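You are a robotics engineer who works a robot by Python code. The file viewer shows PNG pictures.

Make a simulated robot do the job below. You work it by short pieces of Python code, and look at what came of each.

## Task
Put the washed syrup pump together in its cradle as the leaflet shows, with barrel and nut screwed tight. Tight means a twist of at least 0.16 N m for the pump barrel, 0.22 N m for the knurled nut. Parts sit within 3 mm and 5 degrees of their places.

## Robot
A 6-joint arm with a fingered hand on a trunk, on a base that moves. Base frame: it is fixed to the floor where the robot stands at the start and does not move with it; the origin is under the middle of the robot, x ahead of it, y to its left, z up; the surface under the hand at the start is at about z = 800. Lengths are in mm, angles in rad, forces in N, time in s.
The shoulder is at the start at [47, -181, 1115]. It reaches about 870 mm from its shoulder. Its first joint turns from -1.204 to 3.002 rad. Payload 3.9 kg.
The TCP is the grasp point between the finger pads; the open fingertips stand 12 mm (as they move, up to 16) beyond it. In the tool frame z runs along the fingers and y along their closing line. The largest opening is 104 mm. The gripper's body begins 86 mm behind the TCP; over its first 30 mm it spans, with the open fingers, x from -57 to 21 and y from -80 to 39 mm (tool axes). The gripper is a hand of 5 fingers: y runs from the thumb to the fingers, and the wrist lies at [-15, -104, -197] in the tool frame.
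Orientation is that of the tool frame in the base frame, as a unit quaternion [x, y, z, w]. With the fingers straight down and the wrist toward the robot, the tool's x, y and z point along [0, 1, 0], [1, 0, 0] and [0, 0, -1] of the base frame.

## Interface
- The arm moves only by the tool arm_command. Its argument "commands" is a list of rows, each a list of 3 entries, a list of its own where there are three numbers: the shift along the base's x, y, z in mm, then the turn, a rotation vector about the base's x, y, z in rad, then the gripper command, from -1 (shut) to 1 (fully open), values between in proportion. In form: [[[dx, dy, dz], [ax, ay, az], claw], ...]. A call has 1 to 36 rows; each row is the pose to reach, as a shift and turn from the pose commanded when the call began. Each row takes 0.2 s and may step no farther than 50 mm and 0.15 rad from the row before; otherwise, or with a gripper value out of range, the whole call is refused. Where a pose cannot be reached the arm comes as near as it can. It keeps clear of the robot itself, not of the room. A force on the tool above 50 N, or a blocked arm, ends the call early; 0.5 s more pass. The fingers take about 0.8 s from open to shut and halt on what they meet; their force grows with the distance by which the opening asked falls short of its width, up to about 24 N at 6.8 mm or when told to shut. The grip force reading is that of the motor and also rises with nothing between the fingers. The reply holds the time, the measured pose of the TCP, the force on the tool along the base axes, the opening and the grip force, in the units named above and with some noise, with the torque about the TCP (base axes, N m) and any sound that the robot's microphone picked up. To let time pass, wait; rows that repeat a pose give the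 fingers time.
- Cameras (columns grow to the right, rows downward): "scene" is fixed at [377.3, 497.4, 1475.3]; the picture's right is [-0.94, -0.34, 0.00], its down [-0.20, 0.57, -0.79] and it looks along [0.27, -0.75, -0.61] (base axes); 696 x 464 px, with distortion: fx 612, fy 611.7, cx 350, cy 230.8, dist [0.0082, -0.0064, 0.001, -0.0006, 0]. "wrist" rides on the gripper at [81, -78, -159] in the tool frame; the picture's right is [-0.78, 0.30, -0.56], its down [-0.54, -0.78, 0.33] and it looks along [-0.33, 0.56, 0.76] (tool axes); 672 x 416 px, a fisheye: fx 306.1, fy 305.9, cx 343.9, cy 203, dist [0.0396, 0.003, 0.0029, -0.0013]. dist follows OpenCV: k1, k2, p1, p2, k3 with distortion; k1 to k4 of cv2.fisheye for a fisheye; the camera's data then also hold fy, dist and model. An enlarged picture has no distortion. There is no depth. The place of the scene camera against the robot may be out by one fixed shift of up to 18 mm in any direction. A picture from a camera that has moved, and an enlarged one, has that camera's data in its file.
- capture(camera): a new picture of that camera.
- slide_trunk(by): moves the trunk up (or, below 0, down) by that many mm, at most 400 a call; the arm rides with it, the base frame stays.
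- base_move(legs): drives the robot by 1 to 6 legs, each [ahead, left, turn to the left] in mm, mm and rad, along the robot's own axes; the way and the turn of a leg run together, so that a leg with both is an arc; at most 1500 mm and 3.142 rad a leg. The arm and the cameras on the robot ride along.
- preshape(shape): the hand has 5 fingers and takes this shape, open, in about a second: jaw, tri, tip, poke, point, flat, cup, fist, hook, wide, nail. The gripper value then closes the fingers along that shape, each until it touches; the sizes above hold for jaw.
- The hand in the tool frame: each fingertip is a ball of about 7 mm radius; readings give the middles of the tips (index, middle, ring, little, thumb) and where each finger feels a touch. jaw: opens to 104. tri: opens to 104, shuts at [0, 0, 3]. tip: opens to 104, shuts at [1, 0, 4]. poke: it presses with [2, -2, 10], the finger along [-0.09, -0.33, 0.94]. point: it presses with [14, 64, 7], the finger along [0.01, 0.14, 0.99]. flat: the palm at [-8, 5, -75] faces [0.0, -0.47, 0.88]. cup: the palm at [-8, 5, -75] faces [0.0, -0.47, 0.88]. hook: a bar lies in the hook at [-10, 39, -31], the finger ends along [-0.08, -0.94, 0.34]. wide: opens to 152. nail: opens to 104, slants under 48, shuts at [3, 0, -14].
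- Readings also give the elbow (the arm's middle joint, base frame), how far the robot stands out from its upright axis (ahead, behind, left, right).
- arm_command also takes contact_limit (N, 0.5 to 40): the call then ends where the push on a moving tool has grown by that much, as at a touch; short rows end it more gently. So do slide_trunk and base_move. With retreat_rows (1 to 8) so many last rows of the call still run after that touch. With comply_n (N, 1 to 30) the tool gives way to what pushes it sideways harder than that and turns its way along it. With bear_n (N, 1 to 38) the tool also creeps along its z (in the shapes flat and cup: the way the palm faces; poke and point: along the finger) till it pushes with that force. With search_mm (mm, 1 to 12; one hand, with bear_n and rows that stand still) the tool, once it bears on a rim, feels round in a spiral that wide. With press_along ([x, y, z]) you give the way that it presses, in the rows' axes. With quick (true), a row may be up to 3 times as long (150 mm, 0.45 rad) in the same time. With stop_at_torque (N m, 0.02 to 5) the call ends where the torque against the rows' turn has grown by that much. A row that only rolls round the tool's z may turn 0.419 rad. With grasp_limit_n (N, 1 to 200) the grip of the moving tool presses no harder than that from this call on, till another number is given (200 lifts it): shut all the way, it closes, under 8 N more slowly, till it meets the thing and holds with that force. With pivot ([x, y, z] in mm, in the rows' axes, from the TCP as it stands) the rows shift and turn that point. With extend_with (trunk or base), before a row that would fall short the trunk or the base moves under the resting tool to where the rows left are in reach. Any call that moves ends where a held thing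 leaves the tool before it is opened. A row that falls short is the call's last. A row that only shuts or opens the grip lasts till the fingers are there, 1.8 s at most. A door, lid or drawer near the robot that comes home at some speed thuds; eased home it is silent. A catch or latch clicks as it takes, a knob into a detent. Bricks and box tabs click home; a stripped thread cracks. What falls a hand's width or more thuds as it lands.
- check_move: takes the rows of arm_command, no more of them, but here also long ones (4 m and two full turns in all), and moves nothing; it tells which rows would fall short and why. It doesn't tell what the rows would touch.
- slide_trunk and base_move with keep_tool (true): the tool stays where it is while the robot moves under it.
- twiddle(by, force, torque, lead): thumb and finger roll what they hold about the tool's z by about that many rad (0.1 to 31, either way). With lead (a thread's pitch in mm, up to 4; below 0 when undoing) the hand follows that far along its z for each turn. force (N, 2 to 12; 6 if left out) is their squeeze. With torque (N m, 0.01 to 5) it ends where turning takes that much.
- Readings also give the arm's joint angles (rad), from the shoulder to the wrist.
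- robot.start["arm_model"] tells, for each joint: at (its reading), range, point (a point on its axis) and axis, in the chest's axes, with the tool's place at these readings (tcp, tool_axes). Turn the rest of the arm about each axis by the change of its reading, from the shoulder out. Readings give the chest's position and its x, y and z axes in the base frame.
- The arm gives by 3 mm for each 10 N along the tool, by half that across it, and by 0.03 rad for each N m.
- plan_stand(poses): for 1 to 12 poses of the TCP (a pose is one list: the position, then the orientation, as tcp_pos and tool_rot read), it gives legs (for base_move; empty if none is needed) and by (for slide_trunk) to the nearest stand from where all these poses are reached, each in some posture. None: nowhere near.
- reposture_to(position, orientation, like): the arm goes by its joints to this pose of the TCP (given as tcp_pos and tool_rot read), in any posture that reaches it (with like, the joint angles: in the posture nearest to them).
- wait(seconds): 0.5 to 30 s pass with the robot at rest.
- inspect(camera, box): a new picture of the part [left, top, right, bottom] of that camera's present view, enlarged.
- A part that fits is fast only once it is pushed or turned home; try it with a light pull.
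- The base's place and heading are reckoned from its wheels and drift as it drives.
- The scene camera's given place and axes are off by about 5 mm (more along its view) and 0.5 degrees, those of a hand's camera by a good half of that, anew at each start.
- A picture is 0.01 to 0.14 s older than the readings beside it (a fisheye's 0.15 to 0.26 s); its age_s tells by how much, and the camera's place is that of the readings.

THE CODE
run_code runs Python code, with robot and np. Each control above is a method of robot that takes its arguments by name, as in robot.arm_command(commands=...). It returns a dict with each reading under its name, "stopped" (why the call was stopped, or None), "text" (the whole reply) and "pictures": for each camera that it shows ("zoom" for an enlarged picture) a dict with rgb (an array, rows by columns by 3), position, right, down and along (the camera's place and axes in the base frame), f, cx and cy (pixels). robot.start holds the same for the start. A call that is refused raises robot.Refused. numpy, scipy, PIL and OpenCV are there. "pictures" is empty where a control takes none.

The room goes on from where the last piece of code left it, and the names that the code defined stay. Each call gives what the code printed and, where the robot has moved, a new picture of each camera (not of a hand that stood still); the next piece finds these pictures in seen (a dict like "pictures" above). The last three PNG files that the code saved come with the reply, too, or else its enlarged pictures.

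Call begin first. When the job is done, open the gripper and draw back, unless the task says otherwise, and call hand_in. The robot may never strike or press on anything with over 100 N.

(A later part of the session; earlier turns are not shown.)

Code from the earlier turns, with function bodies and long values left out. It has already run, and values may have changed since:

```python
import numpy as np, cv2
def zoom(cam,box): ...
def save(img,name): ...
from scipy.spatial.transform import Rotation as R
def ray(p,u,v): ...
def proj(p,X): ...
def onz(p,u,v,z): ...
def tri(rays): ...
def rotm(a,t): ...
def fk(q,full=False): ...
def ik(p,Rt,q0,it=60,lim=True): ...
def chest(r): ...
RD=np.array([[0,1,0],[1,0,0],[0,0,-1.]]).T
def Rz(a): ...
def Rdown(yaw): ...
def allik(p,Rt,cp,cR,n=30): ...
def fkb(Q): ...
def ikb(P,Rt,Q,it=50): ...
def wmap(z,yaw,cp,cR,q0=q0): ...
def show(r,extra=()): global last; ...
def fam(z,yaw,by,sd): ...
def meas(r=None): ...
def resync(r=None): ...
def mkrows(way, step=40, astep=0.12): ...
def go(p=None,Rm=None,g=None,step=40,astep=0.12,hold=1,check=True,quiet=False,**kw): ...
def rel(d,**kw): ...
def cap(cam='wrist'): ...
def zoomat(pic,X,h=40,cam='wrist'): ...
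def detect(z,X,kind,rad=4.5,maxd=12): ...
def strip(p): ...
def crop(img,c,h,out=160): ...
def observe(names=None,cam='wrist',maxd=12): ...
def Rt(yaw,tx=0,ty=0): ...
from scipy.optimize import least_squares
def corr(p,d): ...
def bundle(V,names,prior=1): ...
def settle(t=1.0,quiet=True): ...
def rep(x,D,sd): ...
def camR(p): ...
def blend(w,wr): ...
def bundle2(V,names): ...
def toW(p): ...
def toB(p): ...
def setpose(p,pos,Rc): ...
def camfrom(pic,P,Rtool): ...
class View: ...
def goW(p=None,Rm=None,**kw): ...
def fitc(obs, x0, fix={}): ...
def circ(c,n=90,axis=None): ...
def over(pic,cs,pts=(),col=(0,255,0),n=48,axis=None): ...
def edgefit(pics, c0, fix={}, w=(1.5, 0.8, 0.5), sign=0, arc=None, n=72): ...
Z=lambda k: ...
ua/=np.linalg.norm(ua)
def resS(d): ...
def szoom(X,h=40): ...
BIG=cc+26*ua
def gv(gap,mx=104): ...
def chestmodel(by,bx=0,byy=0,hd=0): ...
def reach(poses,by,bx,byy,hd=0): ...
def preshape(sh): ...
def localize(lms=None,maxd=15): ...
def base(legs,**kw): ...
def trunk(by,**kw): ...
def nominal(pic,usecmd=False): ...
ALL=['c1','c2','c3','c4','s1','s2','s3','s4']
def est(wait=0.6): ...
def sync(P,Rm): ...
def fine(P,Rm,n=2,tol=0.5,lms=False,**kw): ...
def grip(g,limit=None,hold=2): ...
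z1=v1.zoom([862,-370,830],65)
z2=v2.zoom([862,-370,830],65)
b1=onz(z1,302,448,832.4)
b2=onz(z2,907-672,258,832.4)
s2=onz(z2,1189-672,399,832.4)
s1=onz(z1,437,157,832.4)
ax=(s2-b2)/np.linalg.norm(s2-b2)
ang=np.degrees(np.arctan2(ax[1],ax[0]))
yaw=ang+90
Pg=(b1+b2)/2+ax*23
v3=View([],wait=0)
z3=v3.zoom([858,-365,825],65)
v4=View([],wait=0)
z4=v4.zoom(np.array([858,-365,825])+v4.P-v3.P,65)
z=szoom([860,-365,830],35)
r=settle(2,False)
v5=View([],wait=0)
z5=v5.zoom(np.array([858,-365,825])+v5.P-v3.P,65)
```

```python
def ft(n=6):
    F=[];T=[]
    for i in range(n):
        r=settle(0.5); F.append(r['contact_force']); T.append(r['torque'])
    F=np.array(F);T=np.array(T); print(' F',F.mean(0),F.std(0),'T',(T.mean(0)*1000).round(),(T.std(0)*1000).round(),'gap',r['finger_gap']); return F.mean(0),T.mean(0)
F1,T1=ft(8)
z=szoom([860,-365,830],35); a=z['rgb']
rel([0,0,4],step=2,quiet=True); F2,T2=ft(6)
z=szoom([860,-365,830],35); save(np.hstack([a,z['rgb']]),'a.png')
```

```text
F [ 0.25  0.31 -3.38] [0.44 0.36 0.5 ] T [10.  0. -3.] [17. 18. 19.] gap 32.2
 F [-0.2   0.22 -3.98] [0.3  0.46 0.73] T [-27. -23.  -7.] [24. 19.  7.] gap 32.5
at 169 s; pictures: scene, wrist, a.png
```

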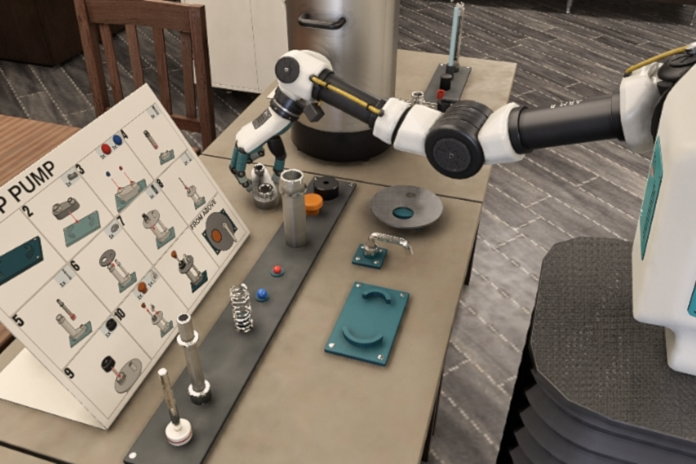

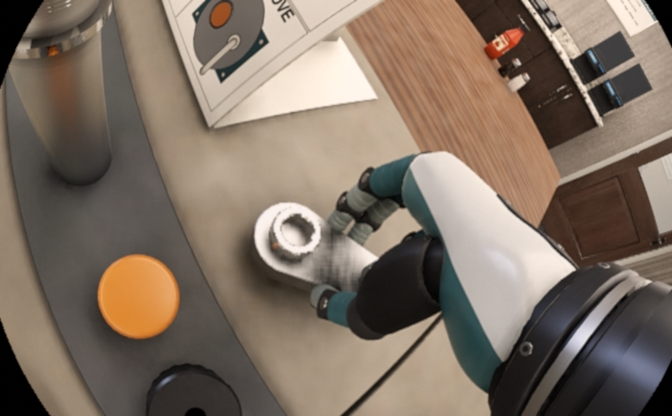

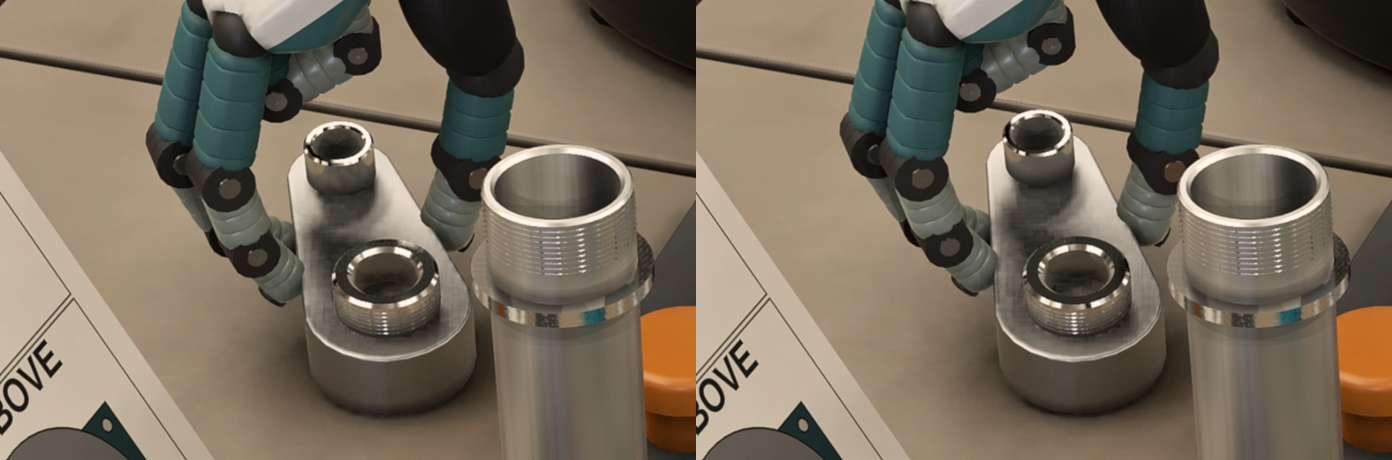

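```python
r=rel([0,0,-20],step=2,contact_limit=6)
grip(gv(64),hold=3)
r=rel([0,0,70],step=15)
v2=View([]); z2=v2.zoom([860,-368,830],65); save(over(z2,[[*b2,9.7],[*s2,7.5]]),'a.png')
for by,bx,byy,hd in [(35,0,300,0),(35,0,400,-0.2),(35,40,420,-0.35),(100,0,330,0),(100,40,420,-0.35)]:
    print(by,bx,byy,hd); reach([([562,-115,950],Rt(-60)),([562,-115,950],Rt(-88)),([562,-115,840],Rt(-88))],by,bx,byy,hd)
```

```text
t 170.8 tcp [858.7, -371.5, 821.4] rv° [ 0.6  0.2 37.3] F [0.2, -0.3, -1.6] T [0.12, 0.03, 0.02] gap 32.5 gf 21.9 q [ 1.1   0.18  0.    0.8   0.56 -1.35 -0.78] stop stopped in row 9: the force on the tool changed by as much as was asked; the commanded pose now lies on the row's line, as far along as the tool got
t 172.3 tcp [859.3, -371.7, 819.7] rv° [ 0.2  0.2 37.2] F [-0.2, 0.2, 0.0] T [-0.02, 0.03, 0.01] gap 63.1 gf 0.1 q [ 1.1   0.18  0.    0.8   0.55 -1.35 -0.78] stop None
   tips [[8.4, 38.7, 3.7], [-8.2, 39.2, 3.6], [-24.8, -7.4, -56.4]] [0.7, -40.8, 2.9] touch None
t 173.8 tcp [859.7, -373.5, 890.3] rv° [ 0.2  0.2 37.2] F [0.5, -0.9, -0.1] T [0.0, -0.03, 0.03] gap 63.1 gf 0.2 q [ 1.16  0.19  0.    0.92  0.54 -1.5  -0.7 ] stop None
35 0 300 0
   [ 562 -115  950] e 0.000 [ 0.84  0.28  0.    1.57 -0.3  -1.89  0.74] elbow [276.  27. 939.] wrist [ 497.  -32. 1147.]
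   [ 562 -115  950] e 0.000 [ 0.96  0.2   0.    1.32 -0.56 -2.    1.11] elbow [305.  54. 964.] wrist [ 543.  -11. 1147.]
   [ 562 -115  840] e 0.000 [ 0.78  0.18  0.    1.26 -0.51 -1.81  1.27] elbow [268.  58. 919.] wrist [ 543.  -11. 1037.]
35 0 400 -0.2
   [ 562 -115  950] e 0.000 [ 1.05  0.19  0.    1.19 -0.3  -1.63  0.63] elbow [266.  97. 988.] wrist [ 497.  -32. 1147.]
   [ 562 -115  950] e 0.000 [ 1.17  0.12  0.    0.9  -0.55 -1.71  1.08] elbow [ 292.  115. 1023.] wrist [ 543.  -11. 1147.]
   [ 562 -115  840] e 0.000 [ 1.03  0.11  0.    0.81 -0.54 -1.52  1.22] elbow [272. 121. 981.] wrist [ 543.  -11. 1037.]
35 40 420 -0.35
   [ 562 -115  950] e 0.000 [ 1.06  0.06  0.    1.19 -0.34 -1.61  0.55] elbow [278. 117. 988.] wrist [ 497.  -32. 1147.]
   [ 562 -115  950] e 0.000 [ 1.17 -0.    0.    0.91 -0.59 -1.68  1.03] elbow [ 302.  131. 1021.] wrist [ 543.  -11. 1147.]
   [ 562 -115  840] e 0.000 [ 1.03 -0.    0.    0.82 -0.59 -1.49  1.16] elbow [281. 139. 980.] wrist [ 543.  -11. 1037.]
100 0 330 0
   [ 562 -115  950] e 0.000 [ 0.7   0.33  0.    1.44 -0.23 -1.69  0.82] elbow [239.  42. 993.] wrist [ 497.  -32. 1147.]
   [ 562 -115  950] e 0.000 [ 0.84  0.24  0.    1.18 -0.48 -1.82  1.22] elbow [ 275.   70. 1019.] wrist [ 543.  -11. 1147.]
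   [ 562 -115  840] e 0.000 [ 0.73  0.21  0.    1.01 -0.47 -1.58  1.38] elbow [252.  77. 991.] wrist [ 543.  -11. 1037.]
100 40 420 -0.35
   [ 562 -115  950] e 0.000 [ 0.94  0.06  0.    1.06 -0.34 -1.43  0.62] elbow [ 255.  127. 1041.] wrist [ 497.  -32. 1147.]
   [ 562 -115  950] e 0.000 [ 1.08 -0.    0.    0.75 -0.59 -1.52  1.14] elbow [ 283.  138. 1080.] wrist [ 543.  -11. 1147.]
   [ 562 -115  840] e 0.000 [ 1.04  0.    0.    0.45 -0.63 -1.24  1.33] elbow [ 278.  139. 1069.] wrist [ 543.  -11. 1037.]
at 175 s; pictures: scene, wrist, a.png
```

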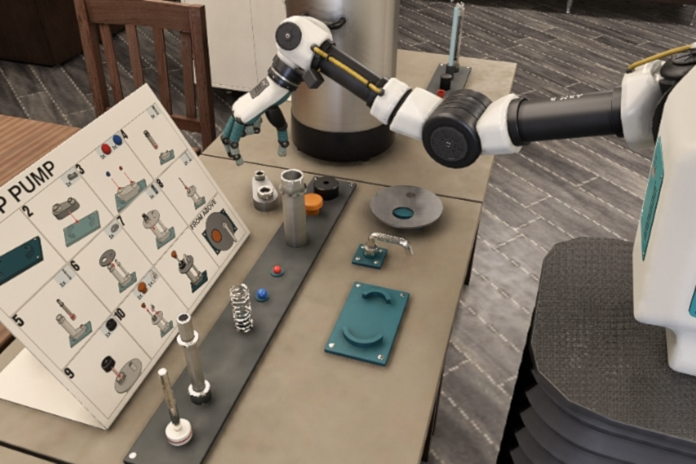

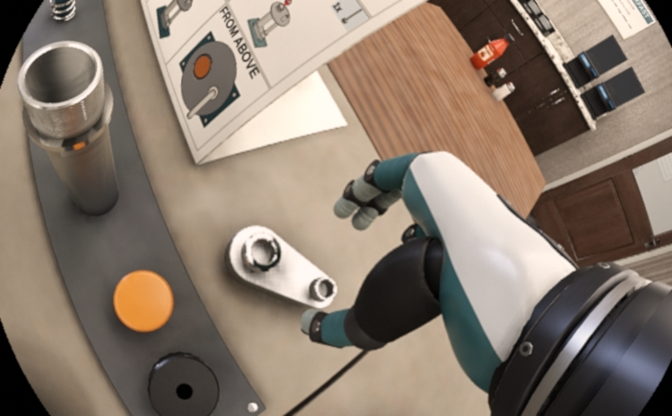

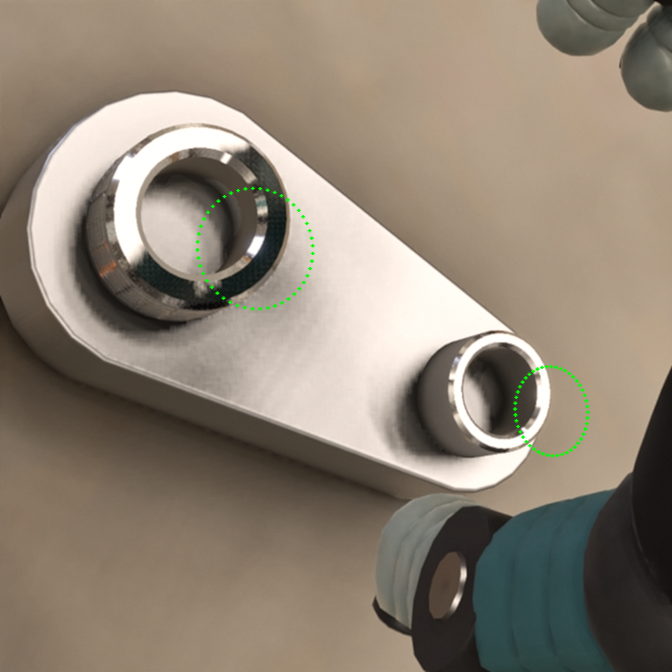

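```python
b2=onz(z2,200,218,832.4); s2=onz(z2,499,392,832.4); ax=(s2-b2)/np.linalg.norm(s2-b2); ang=np.degrees(np.arctan2(ax[1],ax[0])); print(b2,s2,np.linalg.norm(s2-b2),ang)
Pg=b2+ax*27; 
goW([Pg[0],Pg[1],900],Rt(0),g=1,quiet=True)
r=goW([Pg[0],Pg[1],880],Rt(ang)); v1=View([]); z1=v1.zoom(Pg,65); save(over(z1,[[*b2,9.7],[*s2,7.5]]),'a.png'); print(v1.P,Pg)
```

```text
[ 840.72 -342.82  832.4 ] [ 875.89 -391.21  832.4 ] 59.817925521387764 -53.98982372831223
t 179.0 tcp [856.2, -367.0, 878.4] rv° [ -0.3   0.7 -54. ] F [0.2, 0.0, 0.2] T [-0.03, 0.01, 0.01] gap 96.3 gf 0.0 q [ 1.09 -0.09  0.    0.85 -0.59 -1.48  0.95] stop None
[ 855.91 -365.49  878.97] [ 856.6  -364.66  832.4 ]
at 180 s; pictures: scene, wrist, a.png
```

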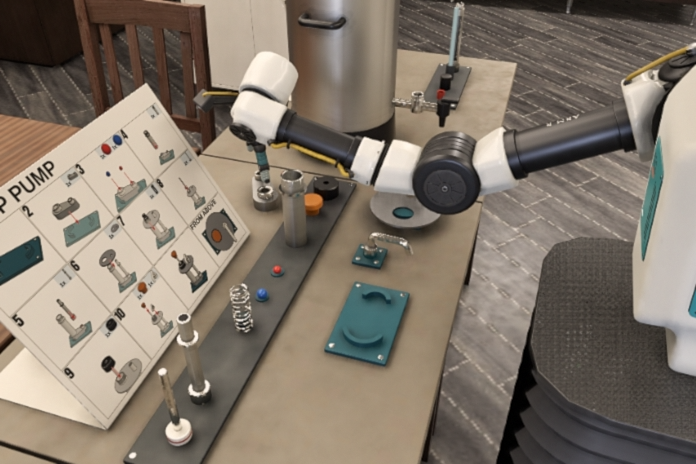

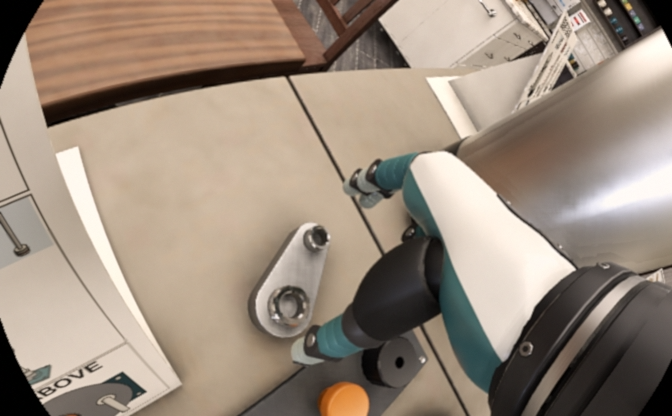

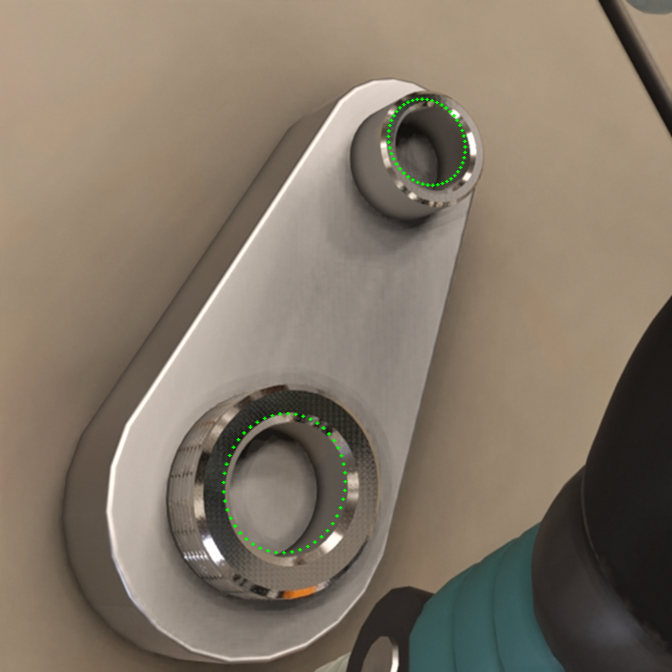

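```python
b2=onz(z1,290,490,832.4); s2=onz(z1,432,147,832.4); ax=(s2-b2)/np.linalg.norm(s2-b2); ang=np.degrees(np.arctan2(ax[1],ax[0])); Pg=b2+ax*27; print(b2,s2,ang,Pg)
sync(v1.P,v1.R); goW([Pg[0],Pg[1],848],Rt(ang),step=15,quiet=True); print(est())
r=goW([Pg[0],Pg[1],832.5],Rt(ang),step=3,contact_limit=3); print(r['fingertips'],r.get('touch'))
grip(-1,limit=20,hold=4); settle(0.6,False)
v3=View([],wait=0); z3=v3.zoom(Pg,85)
rel([0,0,15],step=4); ft(4); print(last['fingertips'],last.get('touch'))
v4=View([],wait=0); z4=v4.zoom(Pg+v4.P-v3.P,85)
save(np.hstack([z3['rgb'],z4['rgb']]),'a.png'); save(szoom(Pg,35)['rgb'],'b.png')
```

```text
[ 839.32 -342.87  832.4 ] [ 874.64 -391.61  832.4 ] -54.06924954296155 [ 855.17 -364.73  832.4 ]
(array([ 854.88, -364.63,  847.65]), array([[ 0.81,  0.58,  0.  ],
       [ 0.58, -0.81, -0.  ],
       [-0.  ,  0.  , -1.  ]]))
t 185.6 tcp [856.0, -365.4, 832.1] rv° [ -0.3   0.  -54.5] F [0.4, 0.0, -0.4] T [0.0, -0.03, 0.02] gap 96.3 gf 0.0 q [ 1.04 -0.09  0.    0.78 -0.61 -1.37  1.02] stop None
[[7.8, 58.9, 3.5], [-8.2, 59.4, 4.2], [-24.8, -7.4, -56.4], [-36.4, -8.3, -61.9], [-0.1, -58.2, 1.9]] None
t 187.3 tcp [855.5, -366.1, 833.1] rv° [ -0.3  -0.3 -54.4] F [-0.5, 2.2, 0.6] T [-0.15, -0.06, 0.03] gap 78.1 gf 20.4 q [ 1.03 -0.09  0.    0.79 -0.61 -1.37  1.02] stop None
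   tips [[10.1, 43.8, 3.2], [-9.4, 47.5, 4.9], [-24.6, -6.6, -61.1]] [0.1, -45.4, 2.4] touch [[6.0, 44.1, 8.4], [-5.1, 48.1, 12.2], None, None, [-0.4, -41.9, 4.4]]
t 187.9 tcp [855.5, -366.3, 833.1] rv° [ -0.4  -0.3 -54.4] F [0.2, 1.4, 1.0] T [-0.12, -0.05, 0.0] gap 78.0 gf 19.8 q [ 1.03 -0.09  0.    0.79 -0.61 -1.37  1.02] stop None
t 189.2 tcp [854.7, -364.5, 846.2] rv° [ -0.3   0.  -54.5] F [0.1, 0.2, -4.1] T [0.01, -0.01, -0.01] gap 78.0 gf 20.0 q [ 1.04 -0.09  0.    0.82 -0.6  -1.41  1.  ] stop None
 F [ 0.17  0.03 -3.8 ] [0.31 0.33 0.59] T [-22. -15.  10.] [36. 25. 12.] gap 76.0
[[9.2, 42.0, 4.0], [-9.0, 47.6, 5.0], [-25.1, -4.1, -66.0], [-37.6, -6.0, -71.8], [0.2, -44.9, 2.3]] [[4.3, 39.8, 4.3], [-6.7, 44.4, 4.0], None, None, [0.2, -40.0, 3.6]]
at 191 s; pictures: scene, wrist, a.png, b.png
```

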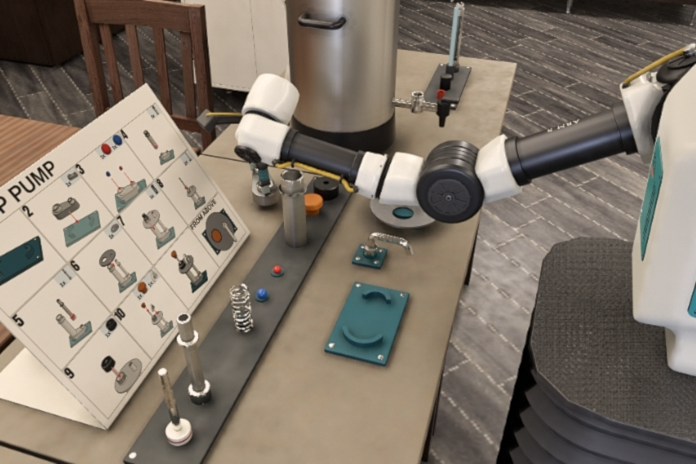

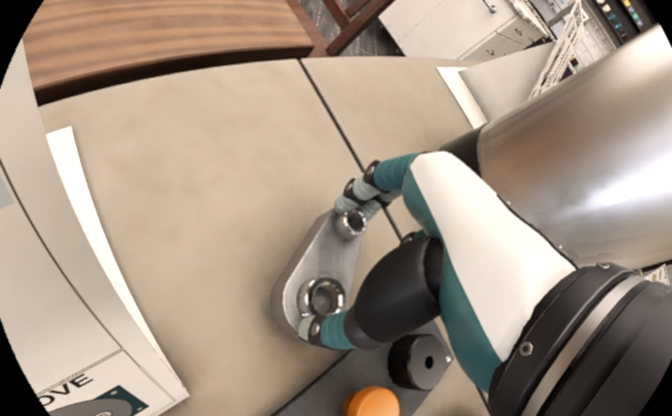

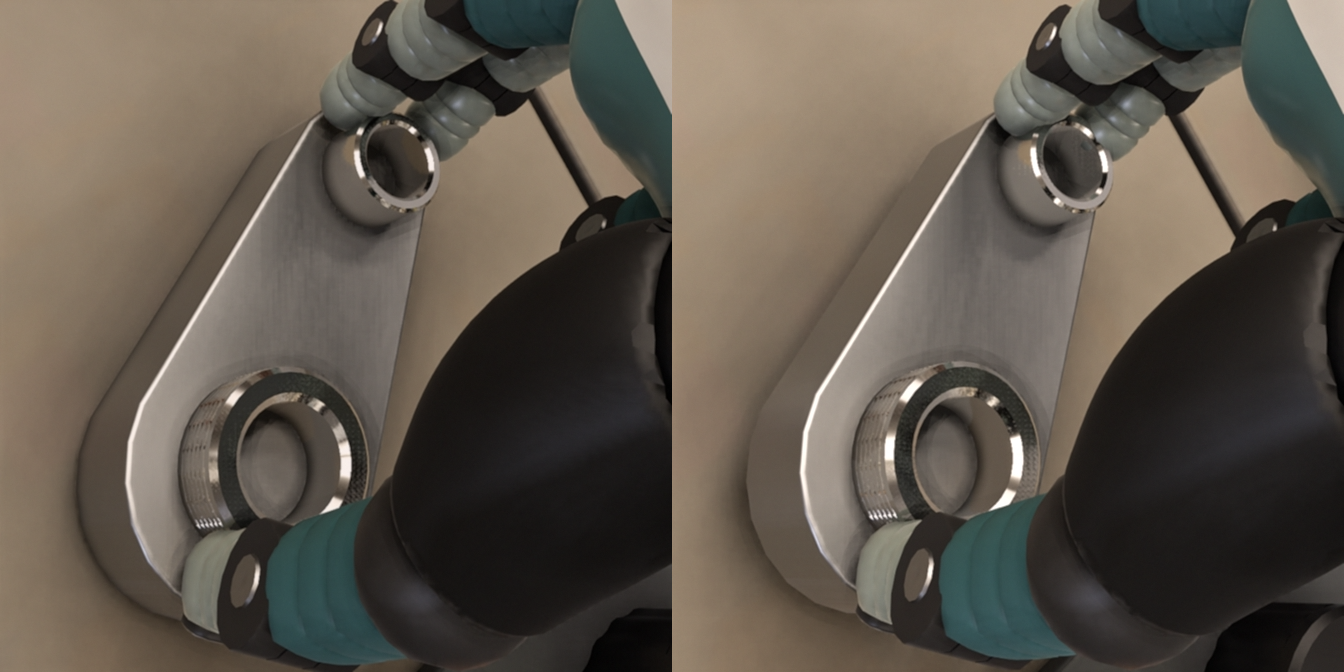

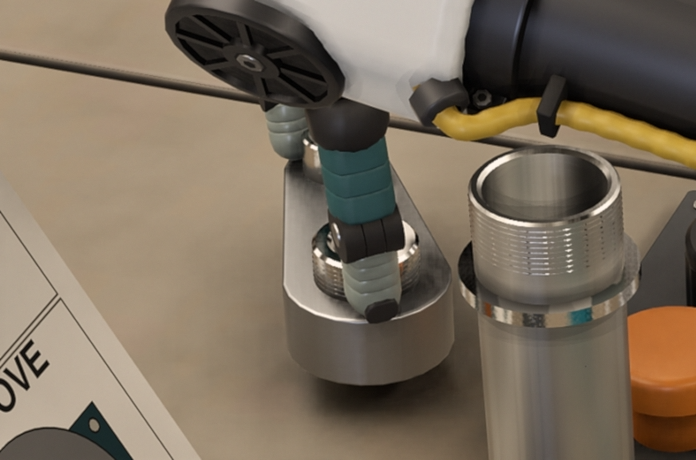

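```python
tiles=[z4['rgb']]
for i in range(2):
    settle(4,False); print(last['fingertips'],last.get('touch')); v5=View([],wait=0); tiles.append(v5.zoom(Pg+v5.P-v3.P,85)['rgb'])
save(cv2.resize(np.hstack(tiles),None,fx=0.75,fy=0.75),'a.png')
```

```text
t 195.3 tcp [854.8, -364.4, 846.1] rv° [ -0.4  -0.1 -54.5] F [0.4, -0.6, -4.4] T [-0.07, -0.02, -0.03] gap 75.9 gf 20.0 q [ 1.04 -0.09  0.    0.82 -0.6  -1.41  1.  ] stop None
[[9.2, 42.0, 4.0], [-9.0, 47.6, 5.0], [-25.1, -4.1, -66.0], [-37.6, -6.0, -71.8], [0.2, -44.9, 2.3]] [[4.9, 40.6, 3.6], [-7.7, 44.0, 3.8], None, None, [-0.2, -40.5, 3.4]]
t 199.3 tcp [854.8, -364.4, 846.1] rv° [ -0.4  -0.1 -54.5] F [-0.1, -0.3, -4.6] T [-0.03, -0.01, 0.0] gap 77.9 gf 19.8 q [ 1.04 -0.09  0.    0.82 -0.6  -1.41  1.  ] stop None
[[8.0, 41.8, 4.2], [-8.2, 46.9, 3.9], [-25.1, -4.1, -66.0], [-37.6, -6.0, -71.8], [1.5, -44.8, 4.1]] [[4.6, 39.3, 4.6], [-5.6, 43.5, 5.1], None, None, [1.3, -40.9, 4.1]]
at 199 s; pictures: scene, wrist, a.png
```

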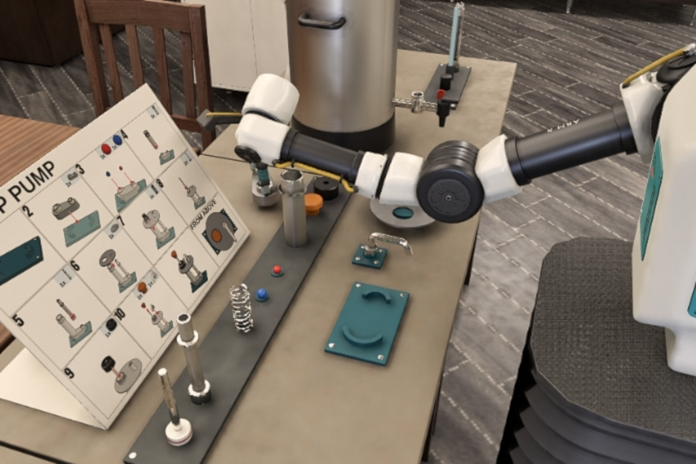

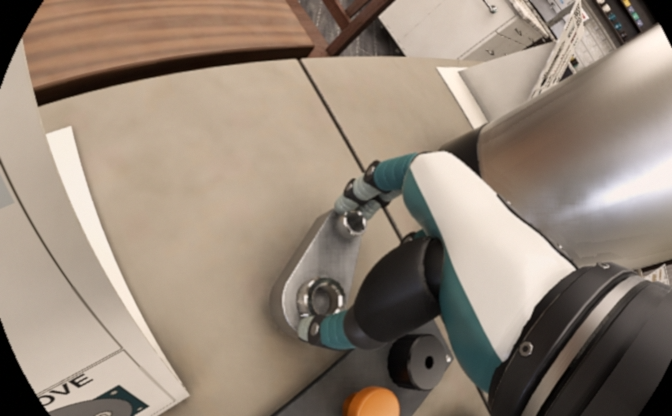

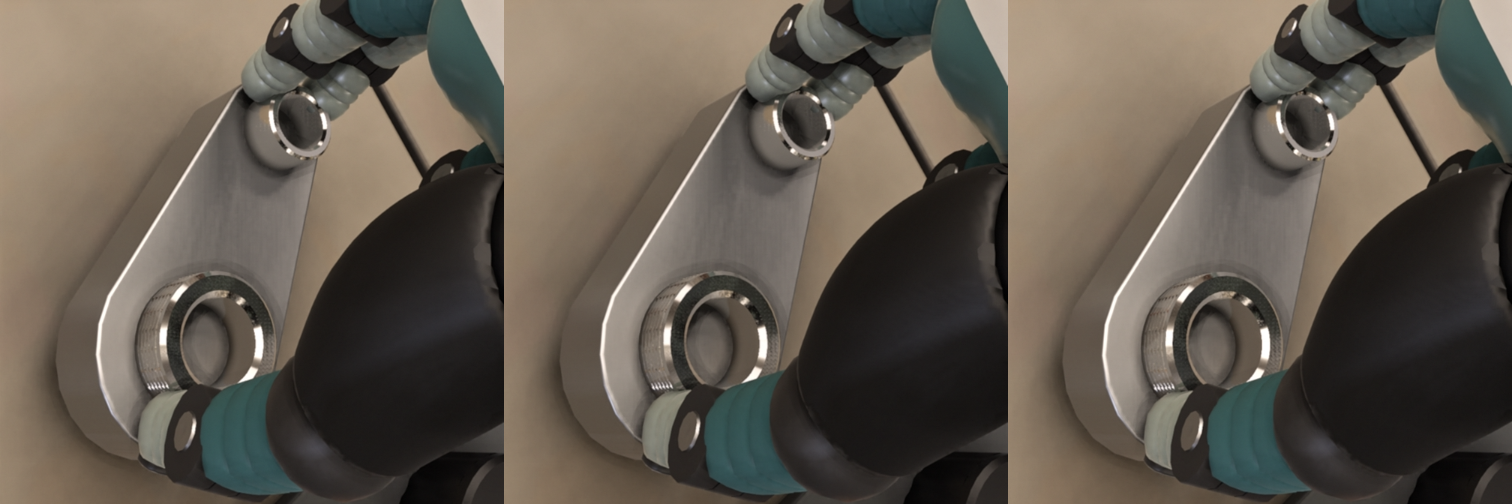

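```python
for by,bx,byy,hd in [(35,-60,260,0),(35,-80,230,0),(35,-40,300,0)]:
    print(by,bx,byy,hd); reach([([562,-115,900],Rt(-60)),([562,-115,900],Rt(-88)),([562,-115,836],Rt(-88))],by,bx,byy,hd)
P,Rm=est(0); sync(P,Rm)
goW([P[0],P[1],880],Rm,step=10,quiet=True)
r=goW([830,-390,915],Rm,step=12)
r=goW([780,-390,915],Rm,step=12); print(r['elbow'],r.get('touch'))
```

```text
35 -60 260 0
   [ 562 -115  900] e 0.000 [ 0.9   0.13  0.    1.28 -0.43 -1.68  0.83] elbow [236.  35. 947.] wrist [ 497.  -32. 1097.]
   [ 562 -115  900] e 0.000 [ 1.05  0.08  0.    0.98 -0.61 -1.8   1.29] elbow [265.  52. 984.] wrist [ 543.  -11. 1097.]
   [ 562 -115  836] e 0.000 [ 0.97  0.08  0.    0.91 -0.6  -1.69  1.38] elbow [251.  53. 963.] wrist [ 543.  -11. 1033.]
35 -80 230 0
   [ 562 -115  900] e 0.000 [ 0.95  0.06  0.    1.19 -0.49 -1.65  0.87] elbow [228.  28. 959.] wrist [ 497.  -32. 1097.]
   [ 562 -115  900] e 0.000 [ 1.11  0.02  0.    0.85 -0.65 -1.77  1.36] elbow [ 256.   42. 1003.] wrist [ 543.  -11. 1097.]
   [ 562 -115  836] e 0.000 [ 1.04  0.02  0.    0.77 -0.63 -1.66  1.45] elbow [245.  42. 983.] wrist [ 543.  -11. 1033.]
35 -40 300 0
   [ 562 -115  900] e 0.000 [ 0.85  0.23  0.    1.36 -0.33 -1.7   0.81] elbow [242.  41. 939.] wrist [ 497.  -32. 1097.]
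   [ 562 -115  900] e 0.000 [ 0.99  0.17  0.    1.08 -0.55 -1.82  1.23] elbow [273.  64. 972.] wrist [ 543.  -11. 1097.]
   [ 562 -115  836] e 0.000 [ 0.91  0.16  0.    1.01 -0.53 -1.7   1.32] elbow [257.  66. 950.] wrist [ 543.  -11. 1033.]
t 201.8 tcp [830.3, -391.3, 914.4] rv° [ -0.3   0.  -54.5] F [-0.2, 1.5, -3.6] T [-0.02, -0.03, 0.0] gap 77.8 gf 19.8 q [ 1.04 -0.05  0.    1.08 -0.56 -1.61  0.84] stop None
t 203.2 tcp [781.0, -392.0, 914.4] rv° [ -0.3  -0.1 -54.5] F [0.7, 0.5, -4.3] T [-0.01, -0.03, -0.01] gap 77.8 gf 20.0 q [ 0.9  -0.06  0.    1.36 -0.58 -1.72  0.76] stop None
[451.5, -262.1, 945.1] [[5.0, 39.8, 3.9], [-5.9, 43.9, 4.3], None, None, [0.1, -39.5, 3.2]]
at 203 s; pictures: scene, wrist
```

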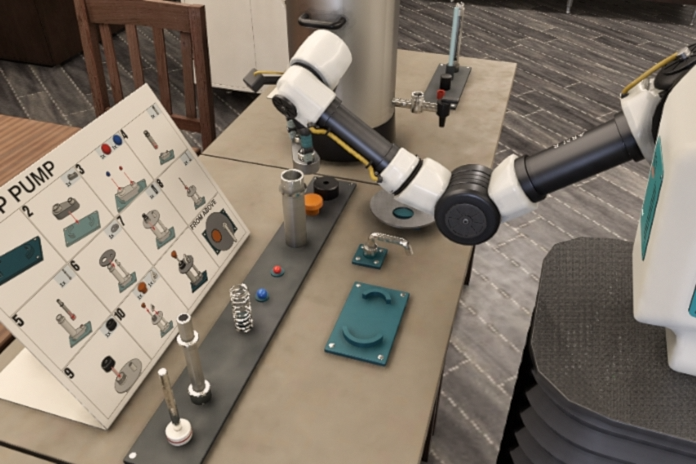

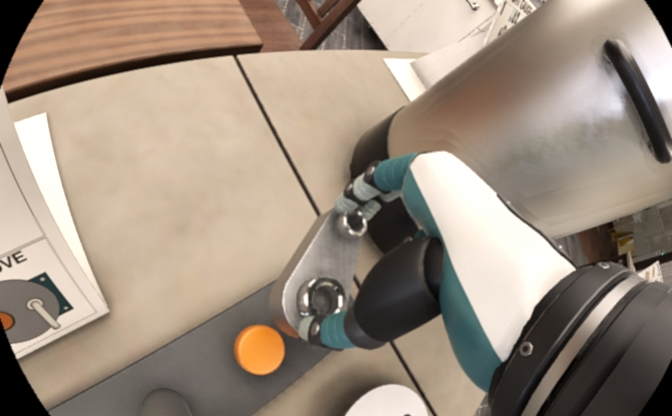

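```python
base([[-218,0,0]]); print(last.get('touch'))
base([[0,361,0]]); print(last.get('touch'))
v=localize()
save(v.zoom(v.P+[0,0,-5],85)['rgb'],'a.png')
```

```text
t 205.6 tcp [562.3, -392.0, 913.8] rv° [ -0.3   0.1 -54.7] F [0.0, 0.0, -4.3] T [0.01, -0.03, 0.02] gap 77.8 gf 20.1 q [ 0.9  -0.06  0.    1.36 -0.58 -1.72  0.76] stop None ('robot x, y, heading', [-55.5, -102.9, -0.007])
[[4.7, 40.2, 3.9], [-6.7, 43.9, 5.0], None, None, [0.1, -40.2, 2.9]]
t 209.0 tcp [565.0, -40.2, 913.5] rv° [ -0.2   0.  -55.1] F [-0.1, 0.2, -4.0] T [-0.03, -0.01, 0.02] gap 75.8 gf 19.4 q [ 0.9  -0.06  0.    1.36 -0.58 -1.72  0.76] stop None ('robot x, y, heading', [-52.9, 259.0, -0.013])
[[4.5, 39.6, 5.5], [-6.0, 43.6, 3.9], None, None, [0.3, -40.2, 3.2]]
 localize with ['c4']
at 211 s; pictures: scene, wrist, a.png
```

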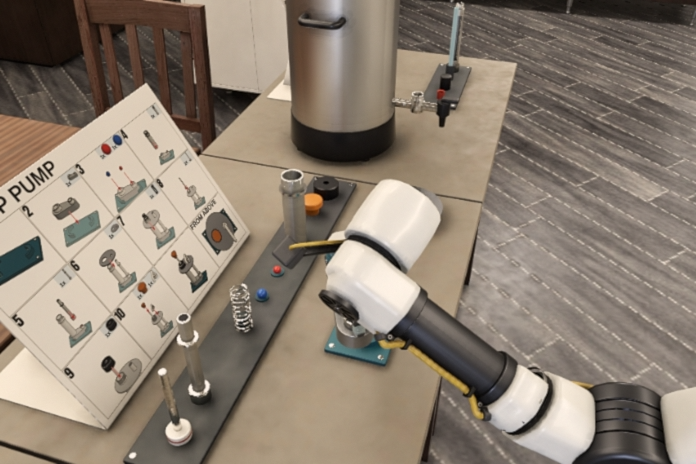

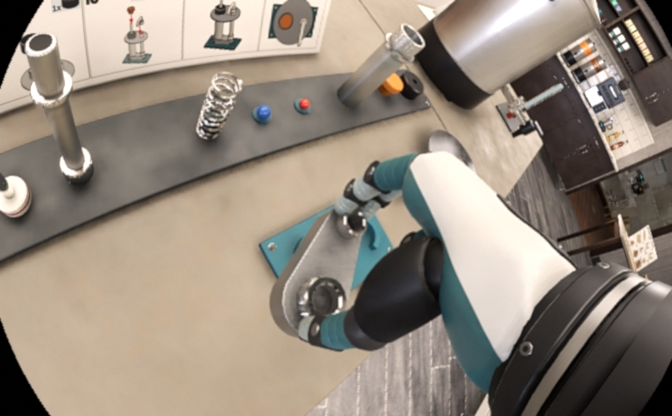

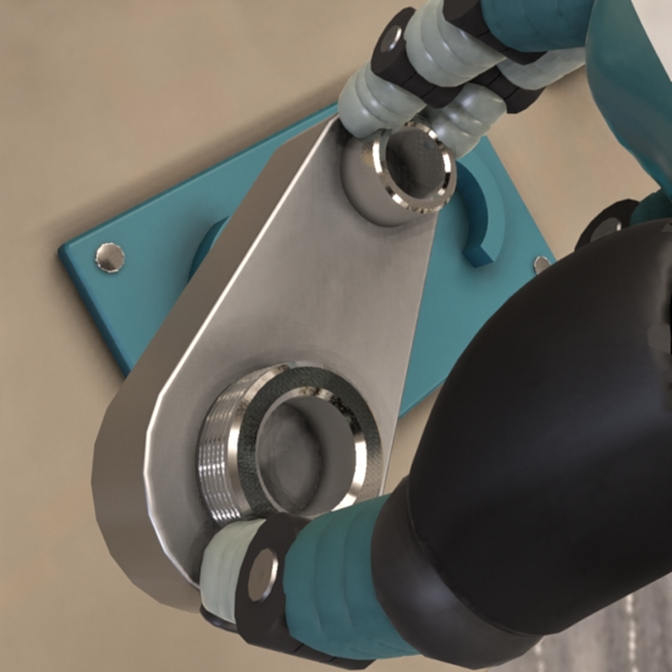

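```python
v=localize(['c4','red','blue','c1','c2','c3'],maxd=20)
r=goW([510,-110,890],Rt(-85),step=15,astep=0.06)
v=localize(ALL+['red','blue'])
save(v.zoom(v.P+[0,0,-5],85)['rgb'],'a.png')
```

```text
localize with ['c4', 'red', 'blue']
 shift [ 0.47  2.   -0.79] turn° 0.24 res [ 0.03 -0.07  0.02  0.09 -0.07 -0.01] BT 0.32 [ 0.4 -0.   0. ]
t 214.2 tcp [511.3, -113.6, 887.8] rv° [  0.1  -0.1 -85.3] F [-0.3, 0.1, -4.0] T [0.0, -0.02, -0.01] gap 75.8 gf 20.1 q [ 0.84  0.07  0.    1.34 -0.63 -1.9   1.17] stop None
 localize with ['c1', 'c2', 'c3', 'c4', 's1', 's4', 'red', 'blue']
 shift [ 0.81 -0.65 -0.15] turn° 0.05 res [-0.07 -0.02 -0.02 -0.07 -0.03  0.    0.05  0.14  0.12 -0.28 -0.22  0.36  0.05 -0.1   0.02  0.04] BT 0.37 [ 1.11 -1.11  0.  ]
at 215 s; pictures: scene, wrist, a.png
```

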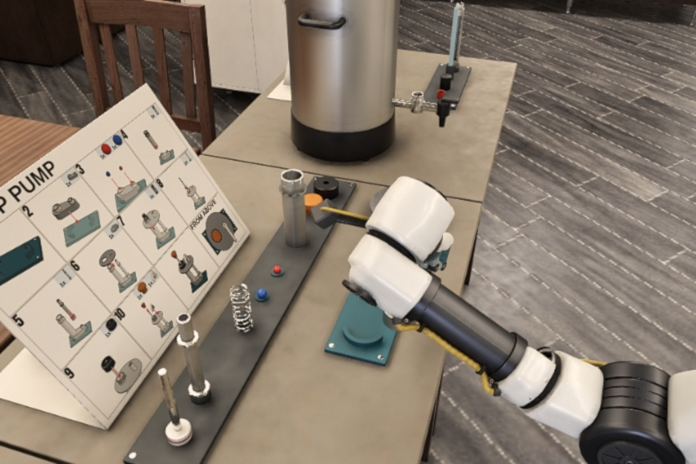

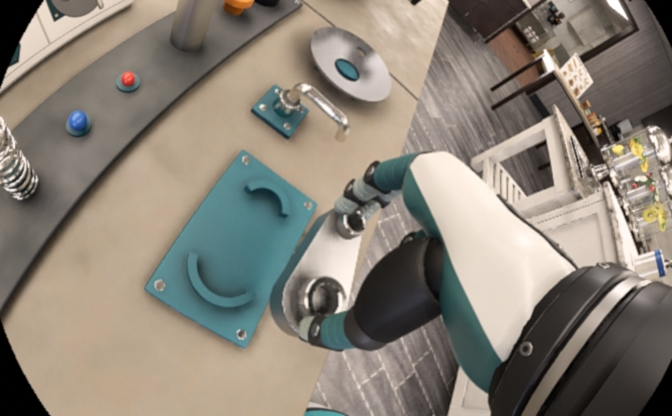

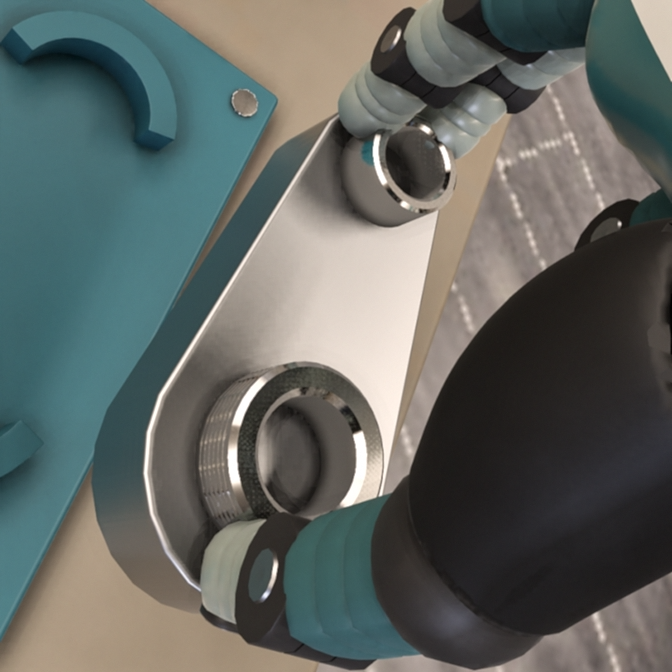

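```python
def hull(z,r1=24,r2=16,L=60,n=40):
    a=np.arccos((r1-r2)/L); t1=np.linspace(a,2*np.pi-a,n); t2=np.linspace(-a,a,n//2)
    A=np.c_[r1*np.cos(t1),r1*np.sin(t1)]; B=np.c_[L+r2*np.cos(t2),r2*np.sin(t2)]
    P=np.vstack([A,np.linspace(A[-1],B[0],n//2+2)[1:-1],B,np.linspace(B[-1],A[0],n//2+2)[1:-1]]); return np.c_[P,np.full(len(P),z)]
def curvefit(obs,t0,R0,prior=None):
    # obs: list of (pic, curve(Nx3, closed), [(u,v)..]); returns pose of the model
    def res(x):
        Rm=R.from_rotvec(x[3:]).as_matrix()@R0; out=[]
        for pic,C,pts in obs:
            uv=proj(pic,C@Rm.T+t0+x[:3]); a=uv; b=np.roll(uv,-1,0); d=b-a
            for p in pts:
                s=np.clip(((p-a)*d).sum(1)/np.maximum((d*d).sum(1),1e-9),0,1); q=a+d*s[:,None]; dist=np.linalg.norm(q-p,axis=1); j=dist.argmin()
                out.append(dist[j]*np.sign(d[j,0]*(p[1]-q[j,1])-d[j,1]*(p[0]-q[j,0])))
        return np.r_[out,x/np.array(prior if prior is not None else [10,10,10,.2,.2,.2])]
    s=least_squares(res,np.zeros(6),x_scale=[1,1,1,.02,.02,.02],loss='soft_l1'); sd=np.sqrt(np.diag(np.linalg.inv(s.jac.T@s.jac)))
    return t0+s.x[:3],R.from_rotvec(s.x[3:]).as_matrix()@R0,s.fun[:-6],sd
def overC(pic,curves,t,Rm,col=(0,255,0)):
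    im=pic['rgb'].copy()
    for C in curves:
        for u,v_ in proj(pic,C@Rm.T+t): cv2.circle(im,(int(round(u*16)),int(round(v_*16))),16,col,-1,cv2.LINE_AA,4)
    return im
zc=v.zoom(v.P+[0,0,-5],85)
Ht,Hb=hull(22),hull(0); Cb=circ([0,0,31.4,14.6]); Cs=circ([60,0,31.6,9.7])
o3=[(z3,Ht,[(320,117),(270,195),(200,305),(135,412),(126,470),(138,530),(175,588),(420,235),(405,330),(392,410)]),(z3,Hb,[(258,152),(190,250),(130,345),(90,415),(79,475),(88,535),(125,590)]),(z3,Cb,[(290,368),(340,385),(365,430),(368,475),(240,390),(212,440),(212,490)]),(z3,Cs,[(395,114),(425,130),(439,170),(420,207),(375,197),(356,160)])]
t3,R3,f,sd=curvefit(o3,np.array([*b2[:2],800.]),Rz(np.radians(ang))); print(t3,np.degrees(R.from_matrix(R3).as_rotvec()),np.abs(f).max(),sd[:3],np.degrees(sd[3:]))
oc=[(zc,Ht,[(335,118),(285,195),(215,308),(155,408),(144,470),(155,525),(195,585),(435,225),(420,320),(400,420)]),(zc,Hb,[(273,151),(200,265),(140,352),(104,410),(92,470),(102,535),(140,590)]),(zc,Cb,[(305,361),(355,380),(380,425),(383,470),(258,382),(229,440),(230,490)]),(zc,Cs,[(412,116),(442,132),(456,172),(437,208),(392,198),(373,160)])]
tc0=v.P+v.R@(v3.R.T@(t3-v3.P)); Rc0=v.R@v3.R.T@R3
tc,Rc,f,sd=curvefit(oc,tc0,Rc0); print(tc,np.degrees(R.from_matrix(Rc).as_rotvec()),np.abs(f).max(),sd[:3],np.degrees(sd[3:]))
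print('in tool',v3.R.T@(t3-v3.P),v.R.T@(tc-v.P),np.degrees(R.from_matrix(v.R.T@Rc@(v3.R.T@R3).T).as_rotvec()))
save(np.hstack([overC(z3,[Ht,Hb,Cb,Cs],t3,R3),overC(zc,[Ht,Hb,Cb,Cs],tc,Rc)]),'a.png')
```

```text
[ 840.13 -344.66  799.48] [  0.28  -1.45 -54.88] 6.764764419887885 [0.16 0.27 0.44] [0.3  0.38 0.22]
[508.55 -84.55 855.16] [  2.43  -0.93 -86.73] 7.659166415228401 [0.24 0.37 0.76] [0.49 0.38 0.23]
in tool [ -1.11 -25.7   33.84] [ -0.2  -25.83  33.67] [1.5  1.17 1.09]
at 215 s; pictures: a.png
```

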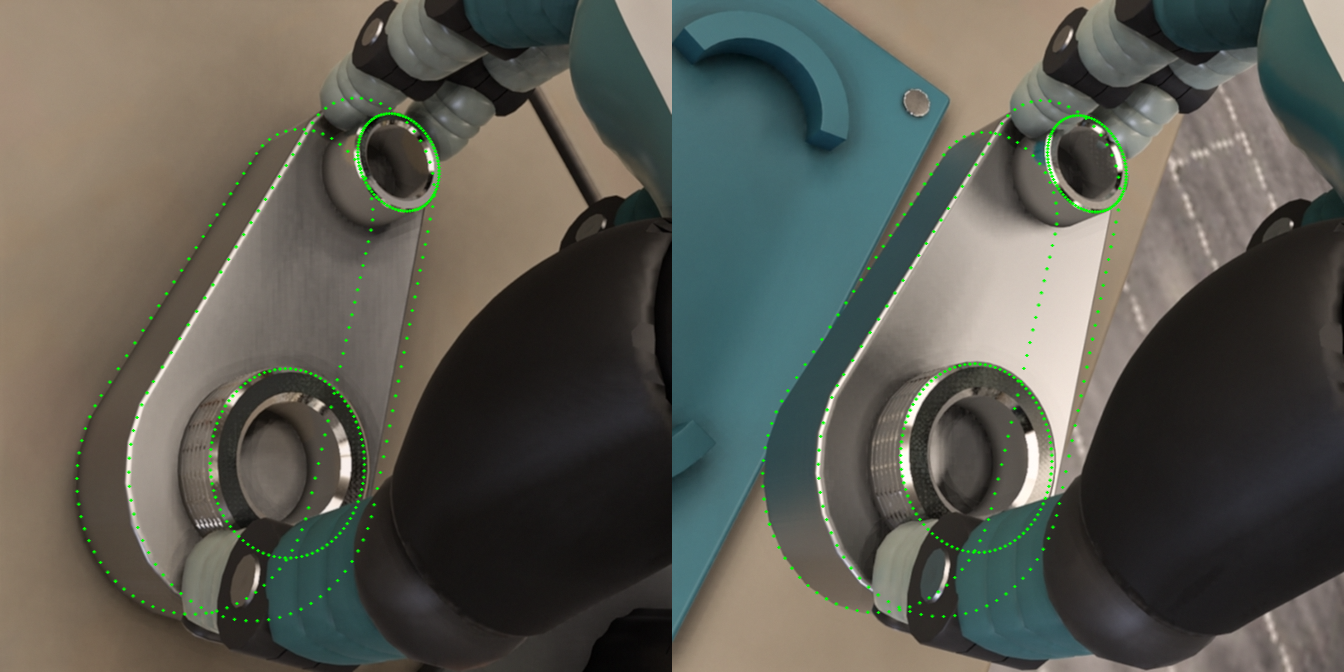

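```python
pb=onz(z3,*proj(z3,t3+R3@[0,0,32.4])[0],832.4); ps=onz(z3,*proj(z3,t3+R3@[60,0,32.4])[0],832.4); print(pb,ps,np.linalg.norm(ps-pb))
a3=np.arctan2(*(ps-pb)[[1,0]]); R3t=Rz(a3); t3t=(pb+ps)/2-R3t@[30,0,32.4]
# true model pose = fitted pose composed with a fixed correction
dR=R3.T@R3t; dt=R3.T@(t3t-t3)
tct=tc+Rc@dt; Rct=Rc@dR
inP=v.R.T@(tct-v.P); inR=v.R.T@Rct; print(inP,np.degrees(R.from_matrix(Rct).as_rotvec()))
Rb=Rz(np.arctan2(-ua[1],-ua[0])); Rtool=Rb@inR.T
def toolfor(zb): return np.array([BIG[0],BIG[1],zb])-Rtool@inP
print(toolfor(807),np.degrees(R.from_matrix(Rtool@RD.T).as_rotvec()))
sync(v.P,v.R)
goW(toolfor(850),Rtool,step=15,quiet=True); goW(toolfor(822),Rtool,step=8,quiet=True)
for i in range(3):
    v=View(ALL+['red','blue']); e=toolfor(822)-v.P; print('err',e,np.degrees(R.from_matrix(Rtool@v.R.T).as_rotvec()),'nominal-true',v.P0-v.P)
    if np.abs(e[:2]).max()<0.3: break
    sync(v.P,v.R); goW(toolfor(822),Rtool,quiet=True)
z=v.zoom(v.P+[0,0,-20],90); save(overC(z,[Hb],np.array([BIG[0],BIG[1],822]),Rb),'a.png')
```

```text
[ 839.49 -344.14  832.4 ] [ 873.85 -394.06  832.4 ] 60.60859025668746
[ -0.42 -26.31  33.14] [  2.57   0.64 -87.28]
[ 564.06 -114.18  840.93] [ -2.42  -0.42 -85.52]
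 view ['c1', 'c3', 'c4', 's1', 's2', 's4', 'red', 'blue'] shift [ 0.17  0.24 -0.21] res 0.4 P [ 564.33 -115.18  855.02]
err [-0.27  0.99  0.91] [ 0.2   0.02 -0.11] nominal-true [-0.17 -0.24  0.21]
 view ['c1', 'c3', 'c4', 's1', 's2', 's4', 'red', 'blue'] shift [0.2  0.17 0.43] res 0.45 P [ 563.76 -113.81  856.1 ]
err [ 0.3  -0.37 -0.18] [ 0.16  0.04 -0.13] nominal-true [-0.2  -0.17 -0.43]
 view ['c1', 'c3', 'c4', 's1', 's2', 's4', 'red', 'blue'] shift [-0.65  0.74  0.44] res 0.33 P [ 563.83 -114.29  856.53]
err [ 0.23  0.11 -0.6 ] [0.13 0.03 0.37] nominal-true [ 0.65 -0.74 -0.44]
at 222 s; pictures: scene, wrist, a.png
```

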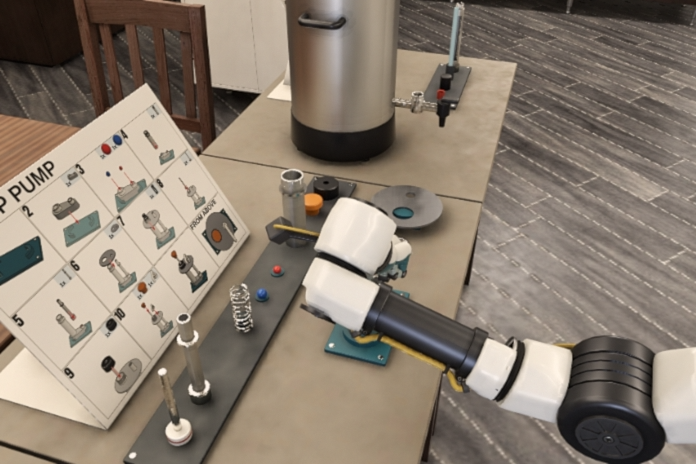

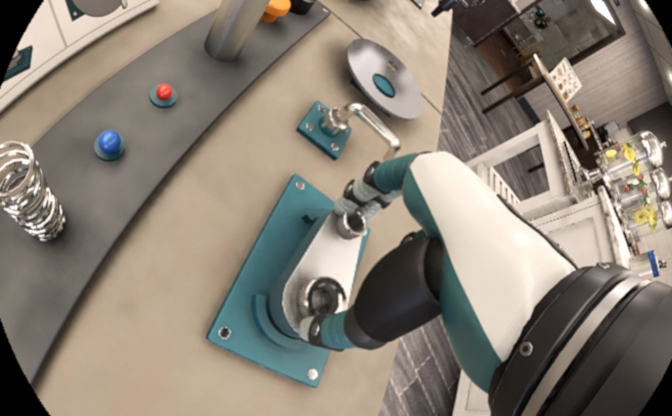

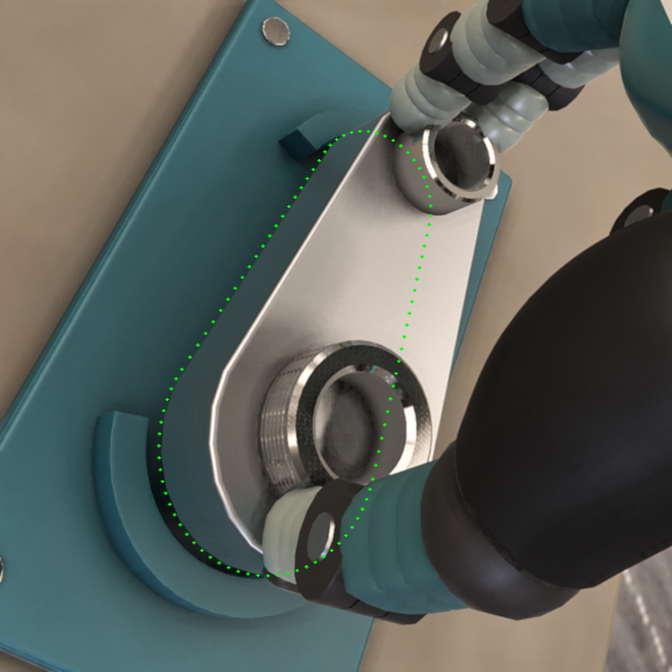

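```python
sync(v.P,v.R)
r=goW(toolfor(803),v.R,step=1,contact_limit=5)
v=View(ALL+['red','blue']); ft(2); z=v.zoom(v.P+[0,0,-20],90); save(overC(z,[Ht],np.array([BIG[0],BIG[1],807]),Rb),'a.png')
```

```text
t 226.2 tcp [562.7, -116.5, 842.3] rv° [ -2.4  -0.1 -86.3] F [0.3, -1.7, -2.6] T [0.06, -0.01, -0.01] gap 77.3 gf 20.3 q [ 0.97  0.05  0.    0.93 -0.65 -1.7   1.33] stop stopped in row 19: the force on the tool changed by as much as was asked; the commanded pose now lies on the row's line, as far along as the tool got
 view ['c1', 'c2', 'c3', 'c4', 's1', 's2', 's4', 'red', 'blue'] shift [-0.54  0.47  0.3 ] res 0.4 P [ 564.02 -113.7   842.25]
 F [ 0.9  -1.85 -1.8 ] [0.4  0.15 0.2 ] T [ 45. -10.  -5.] [15. 20. 35.] gap 77.6
at 228 s; pictures: scene, wrist, a.png
```

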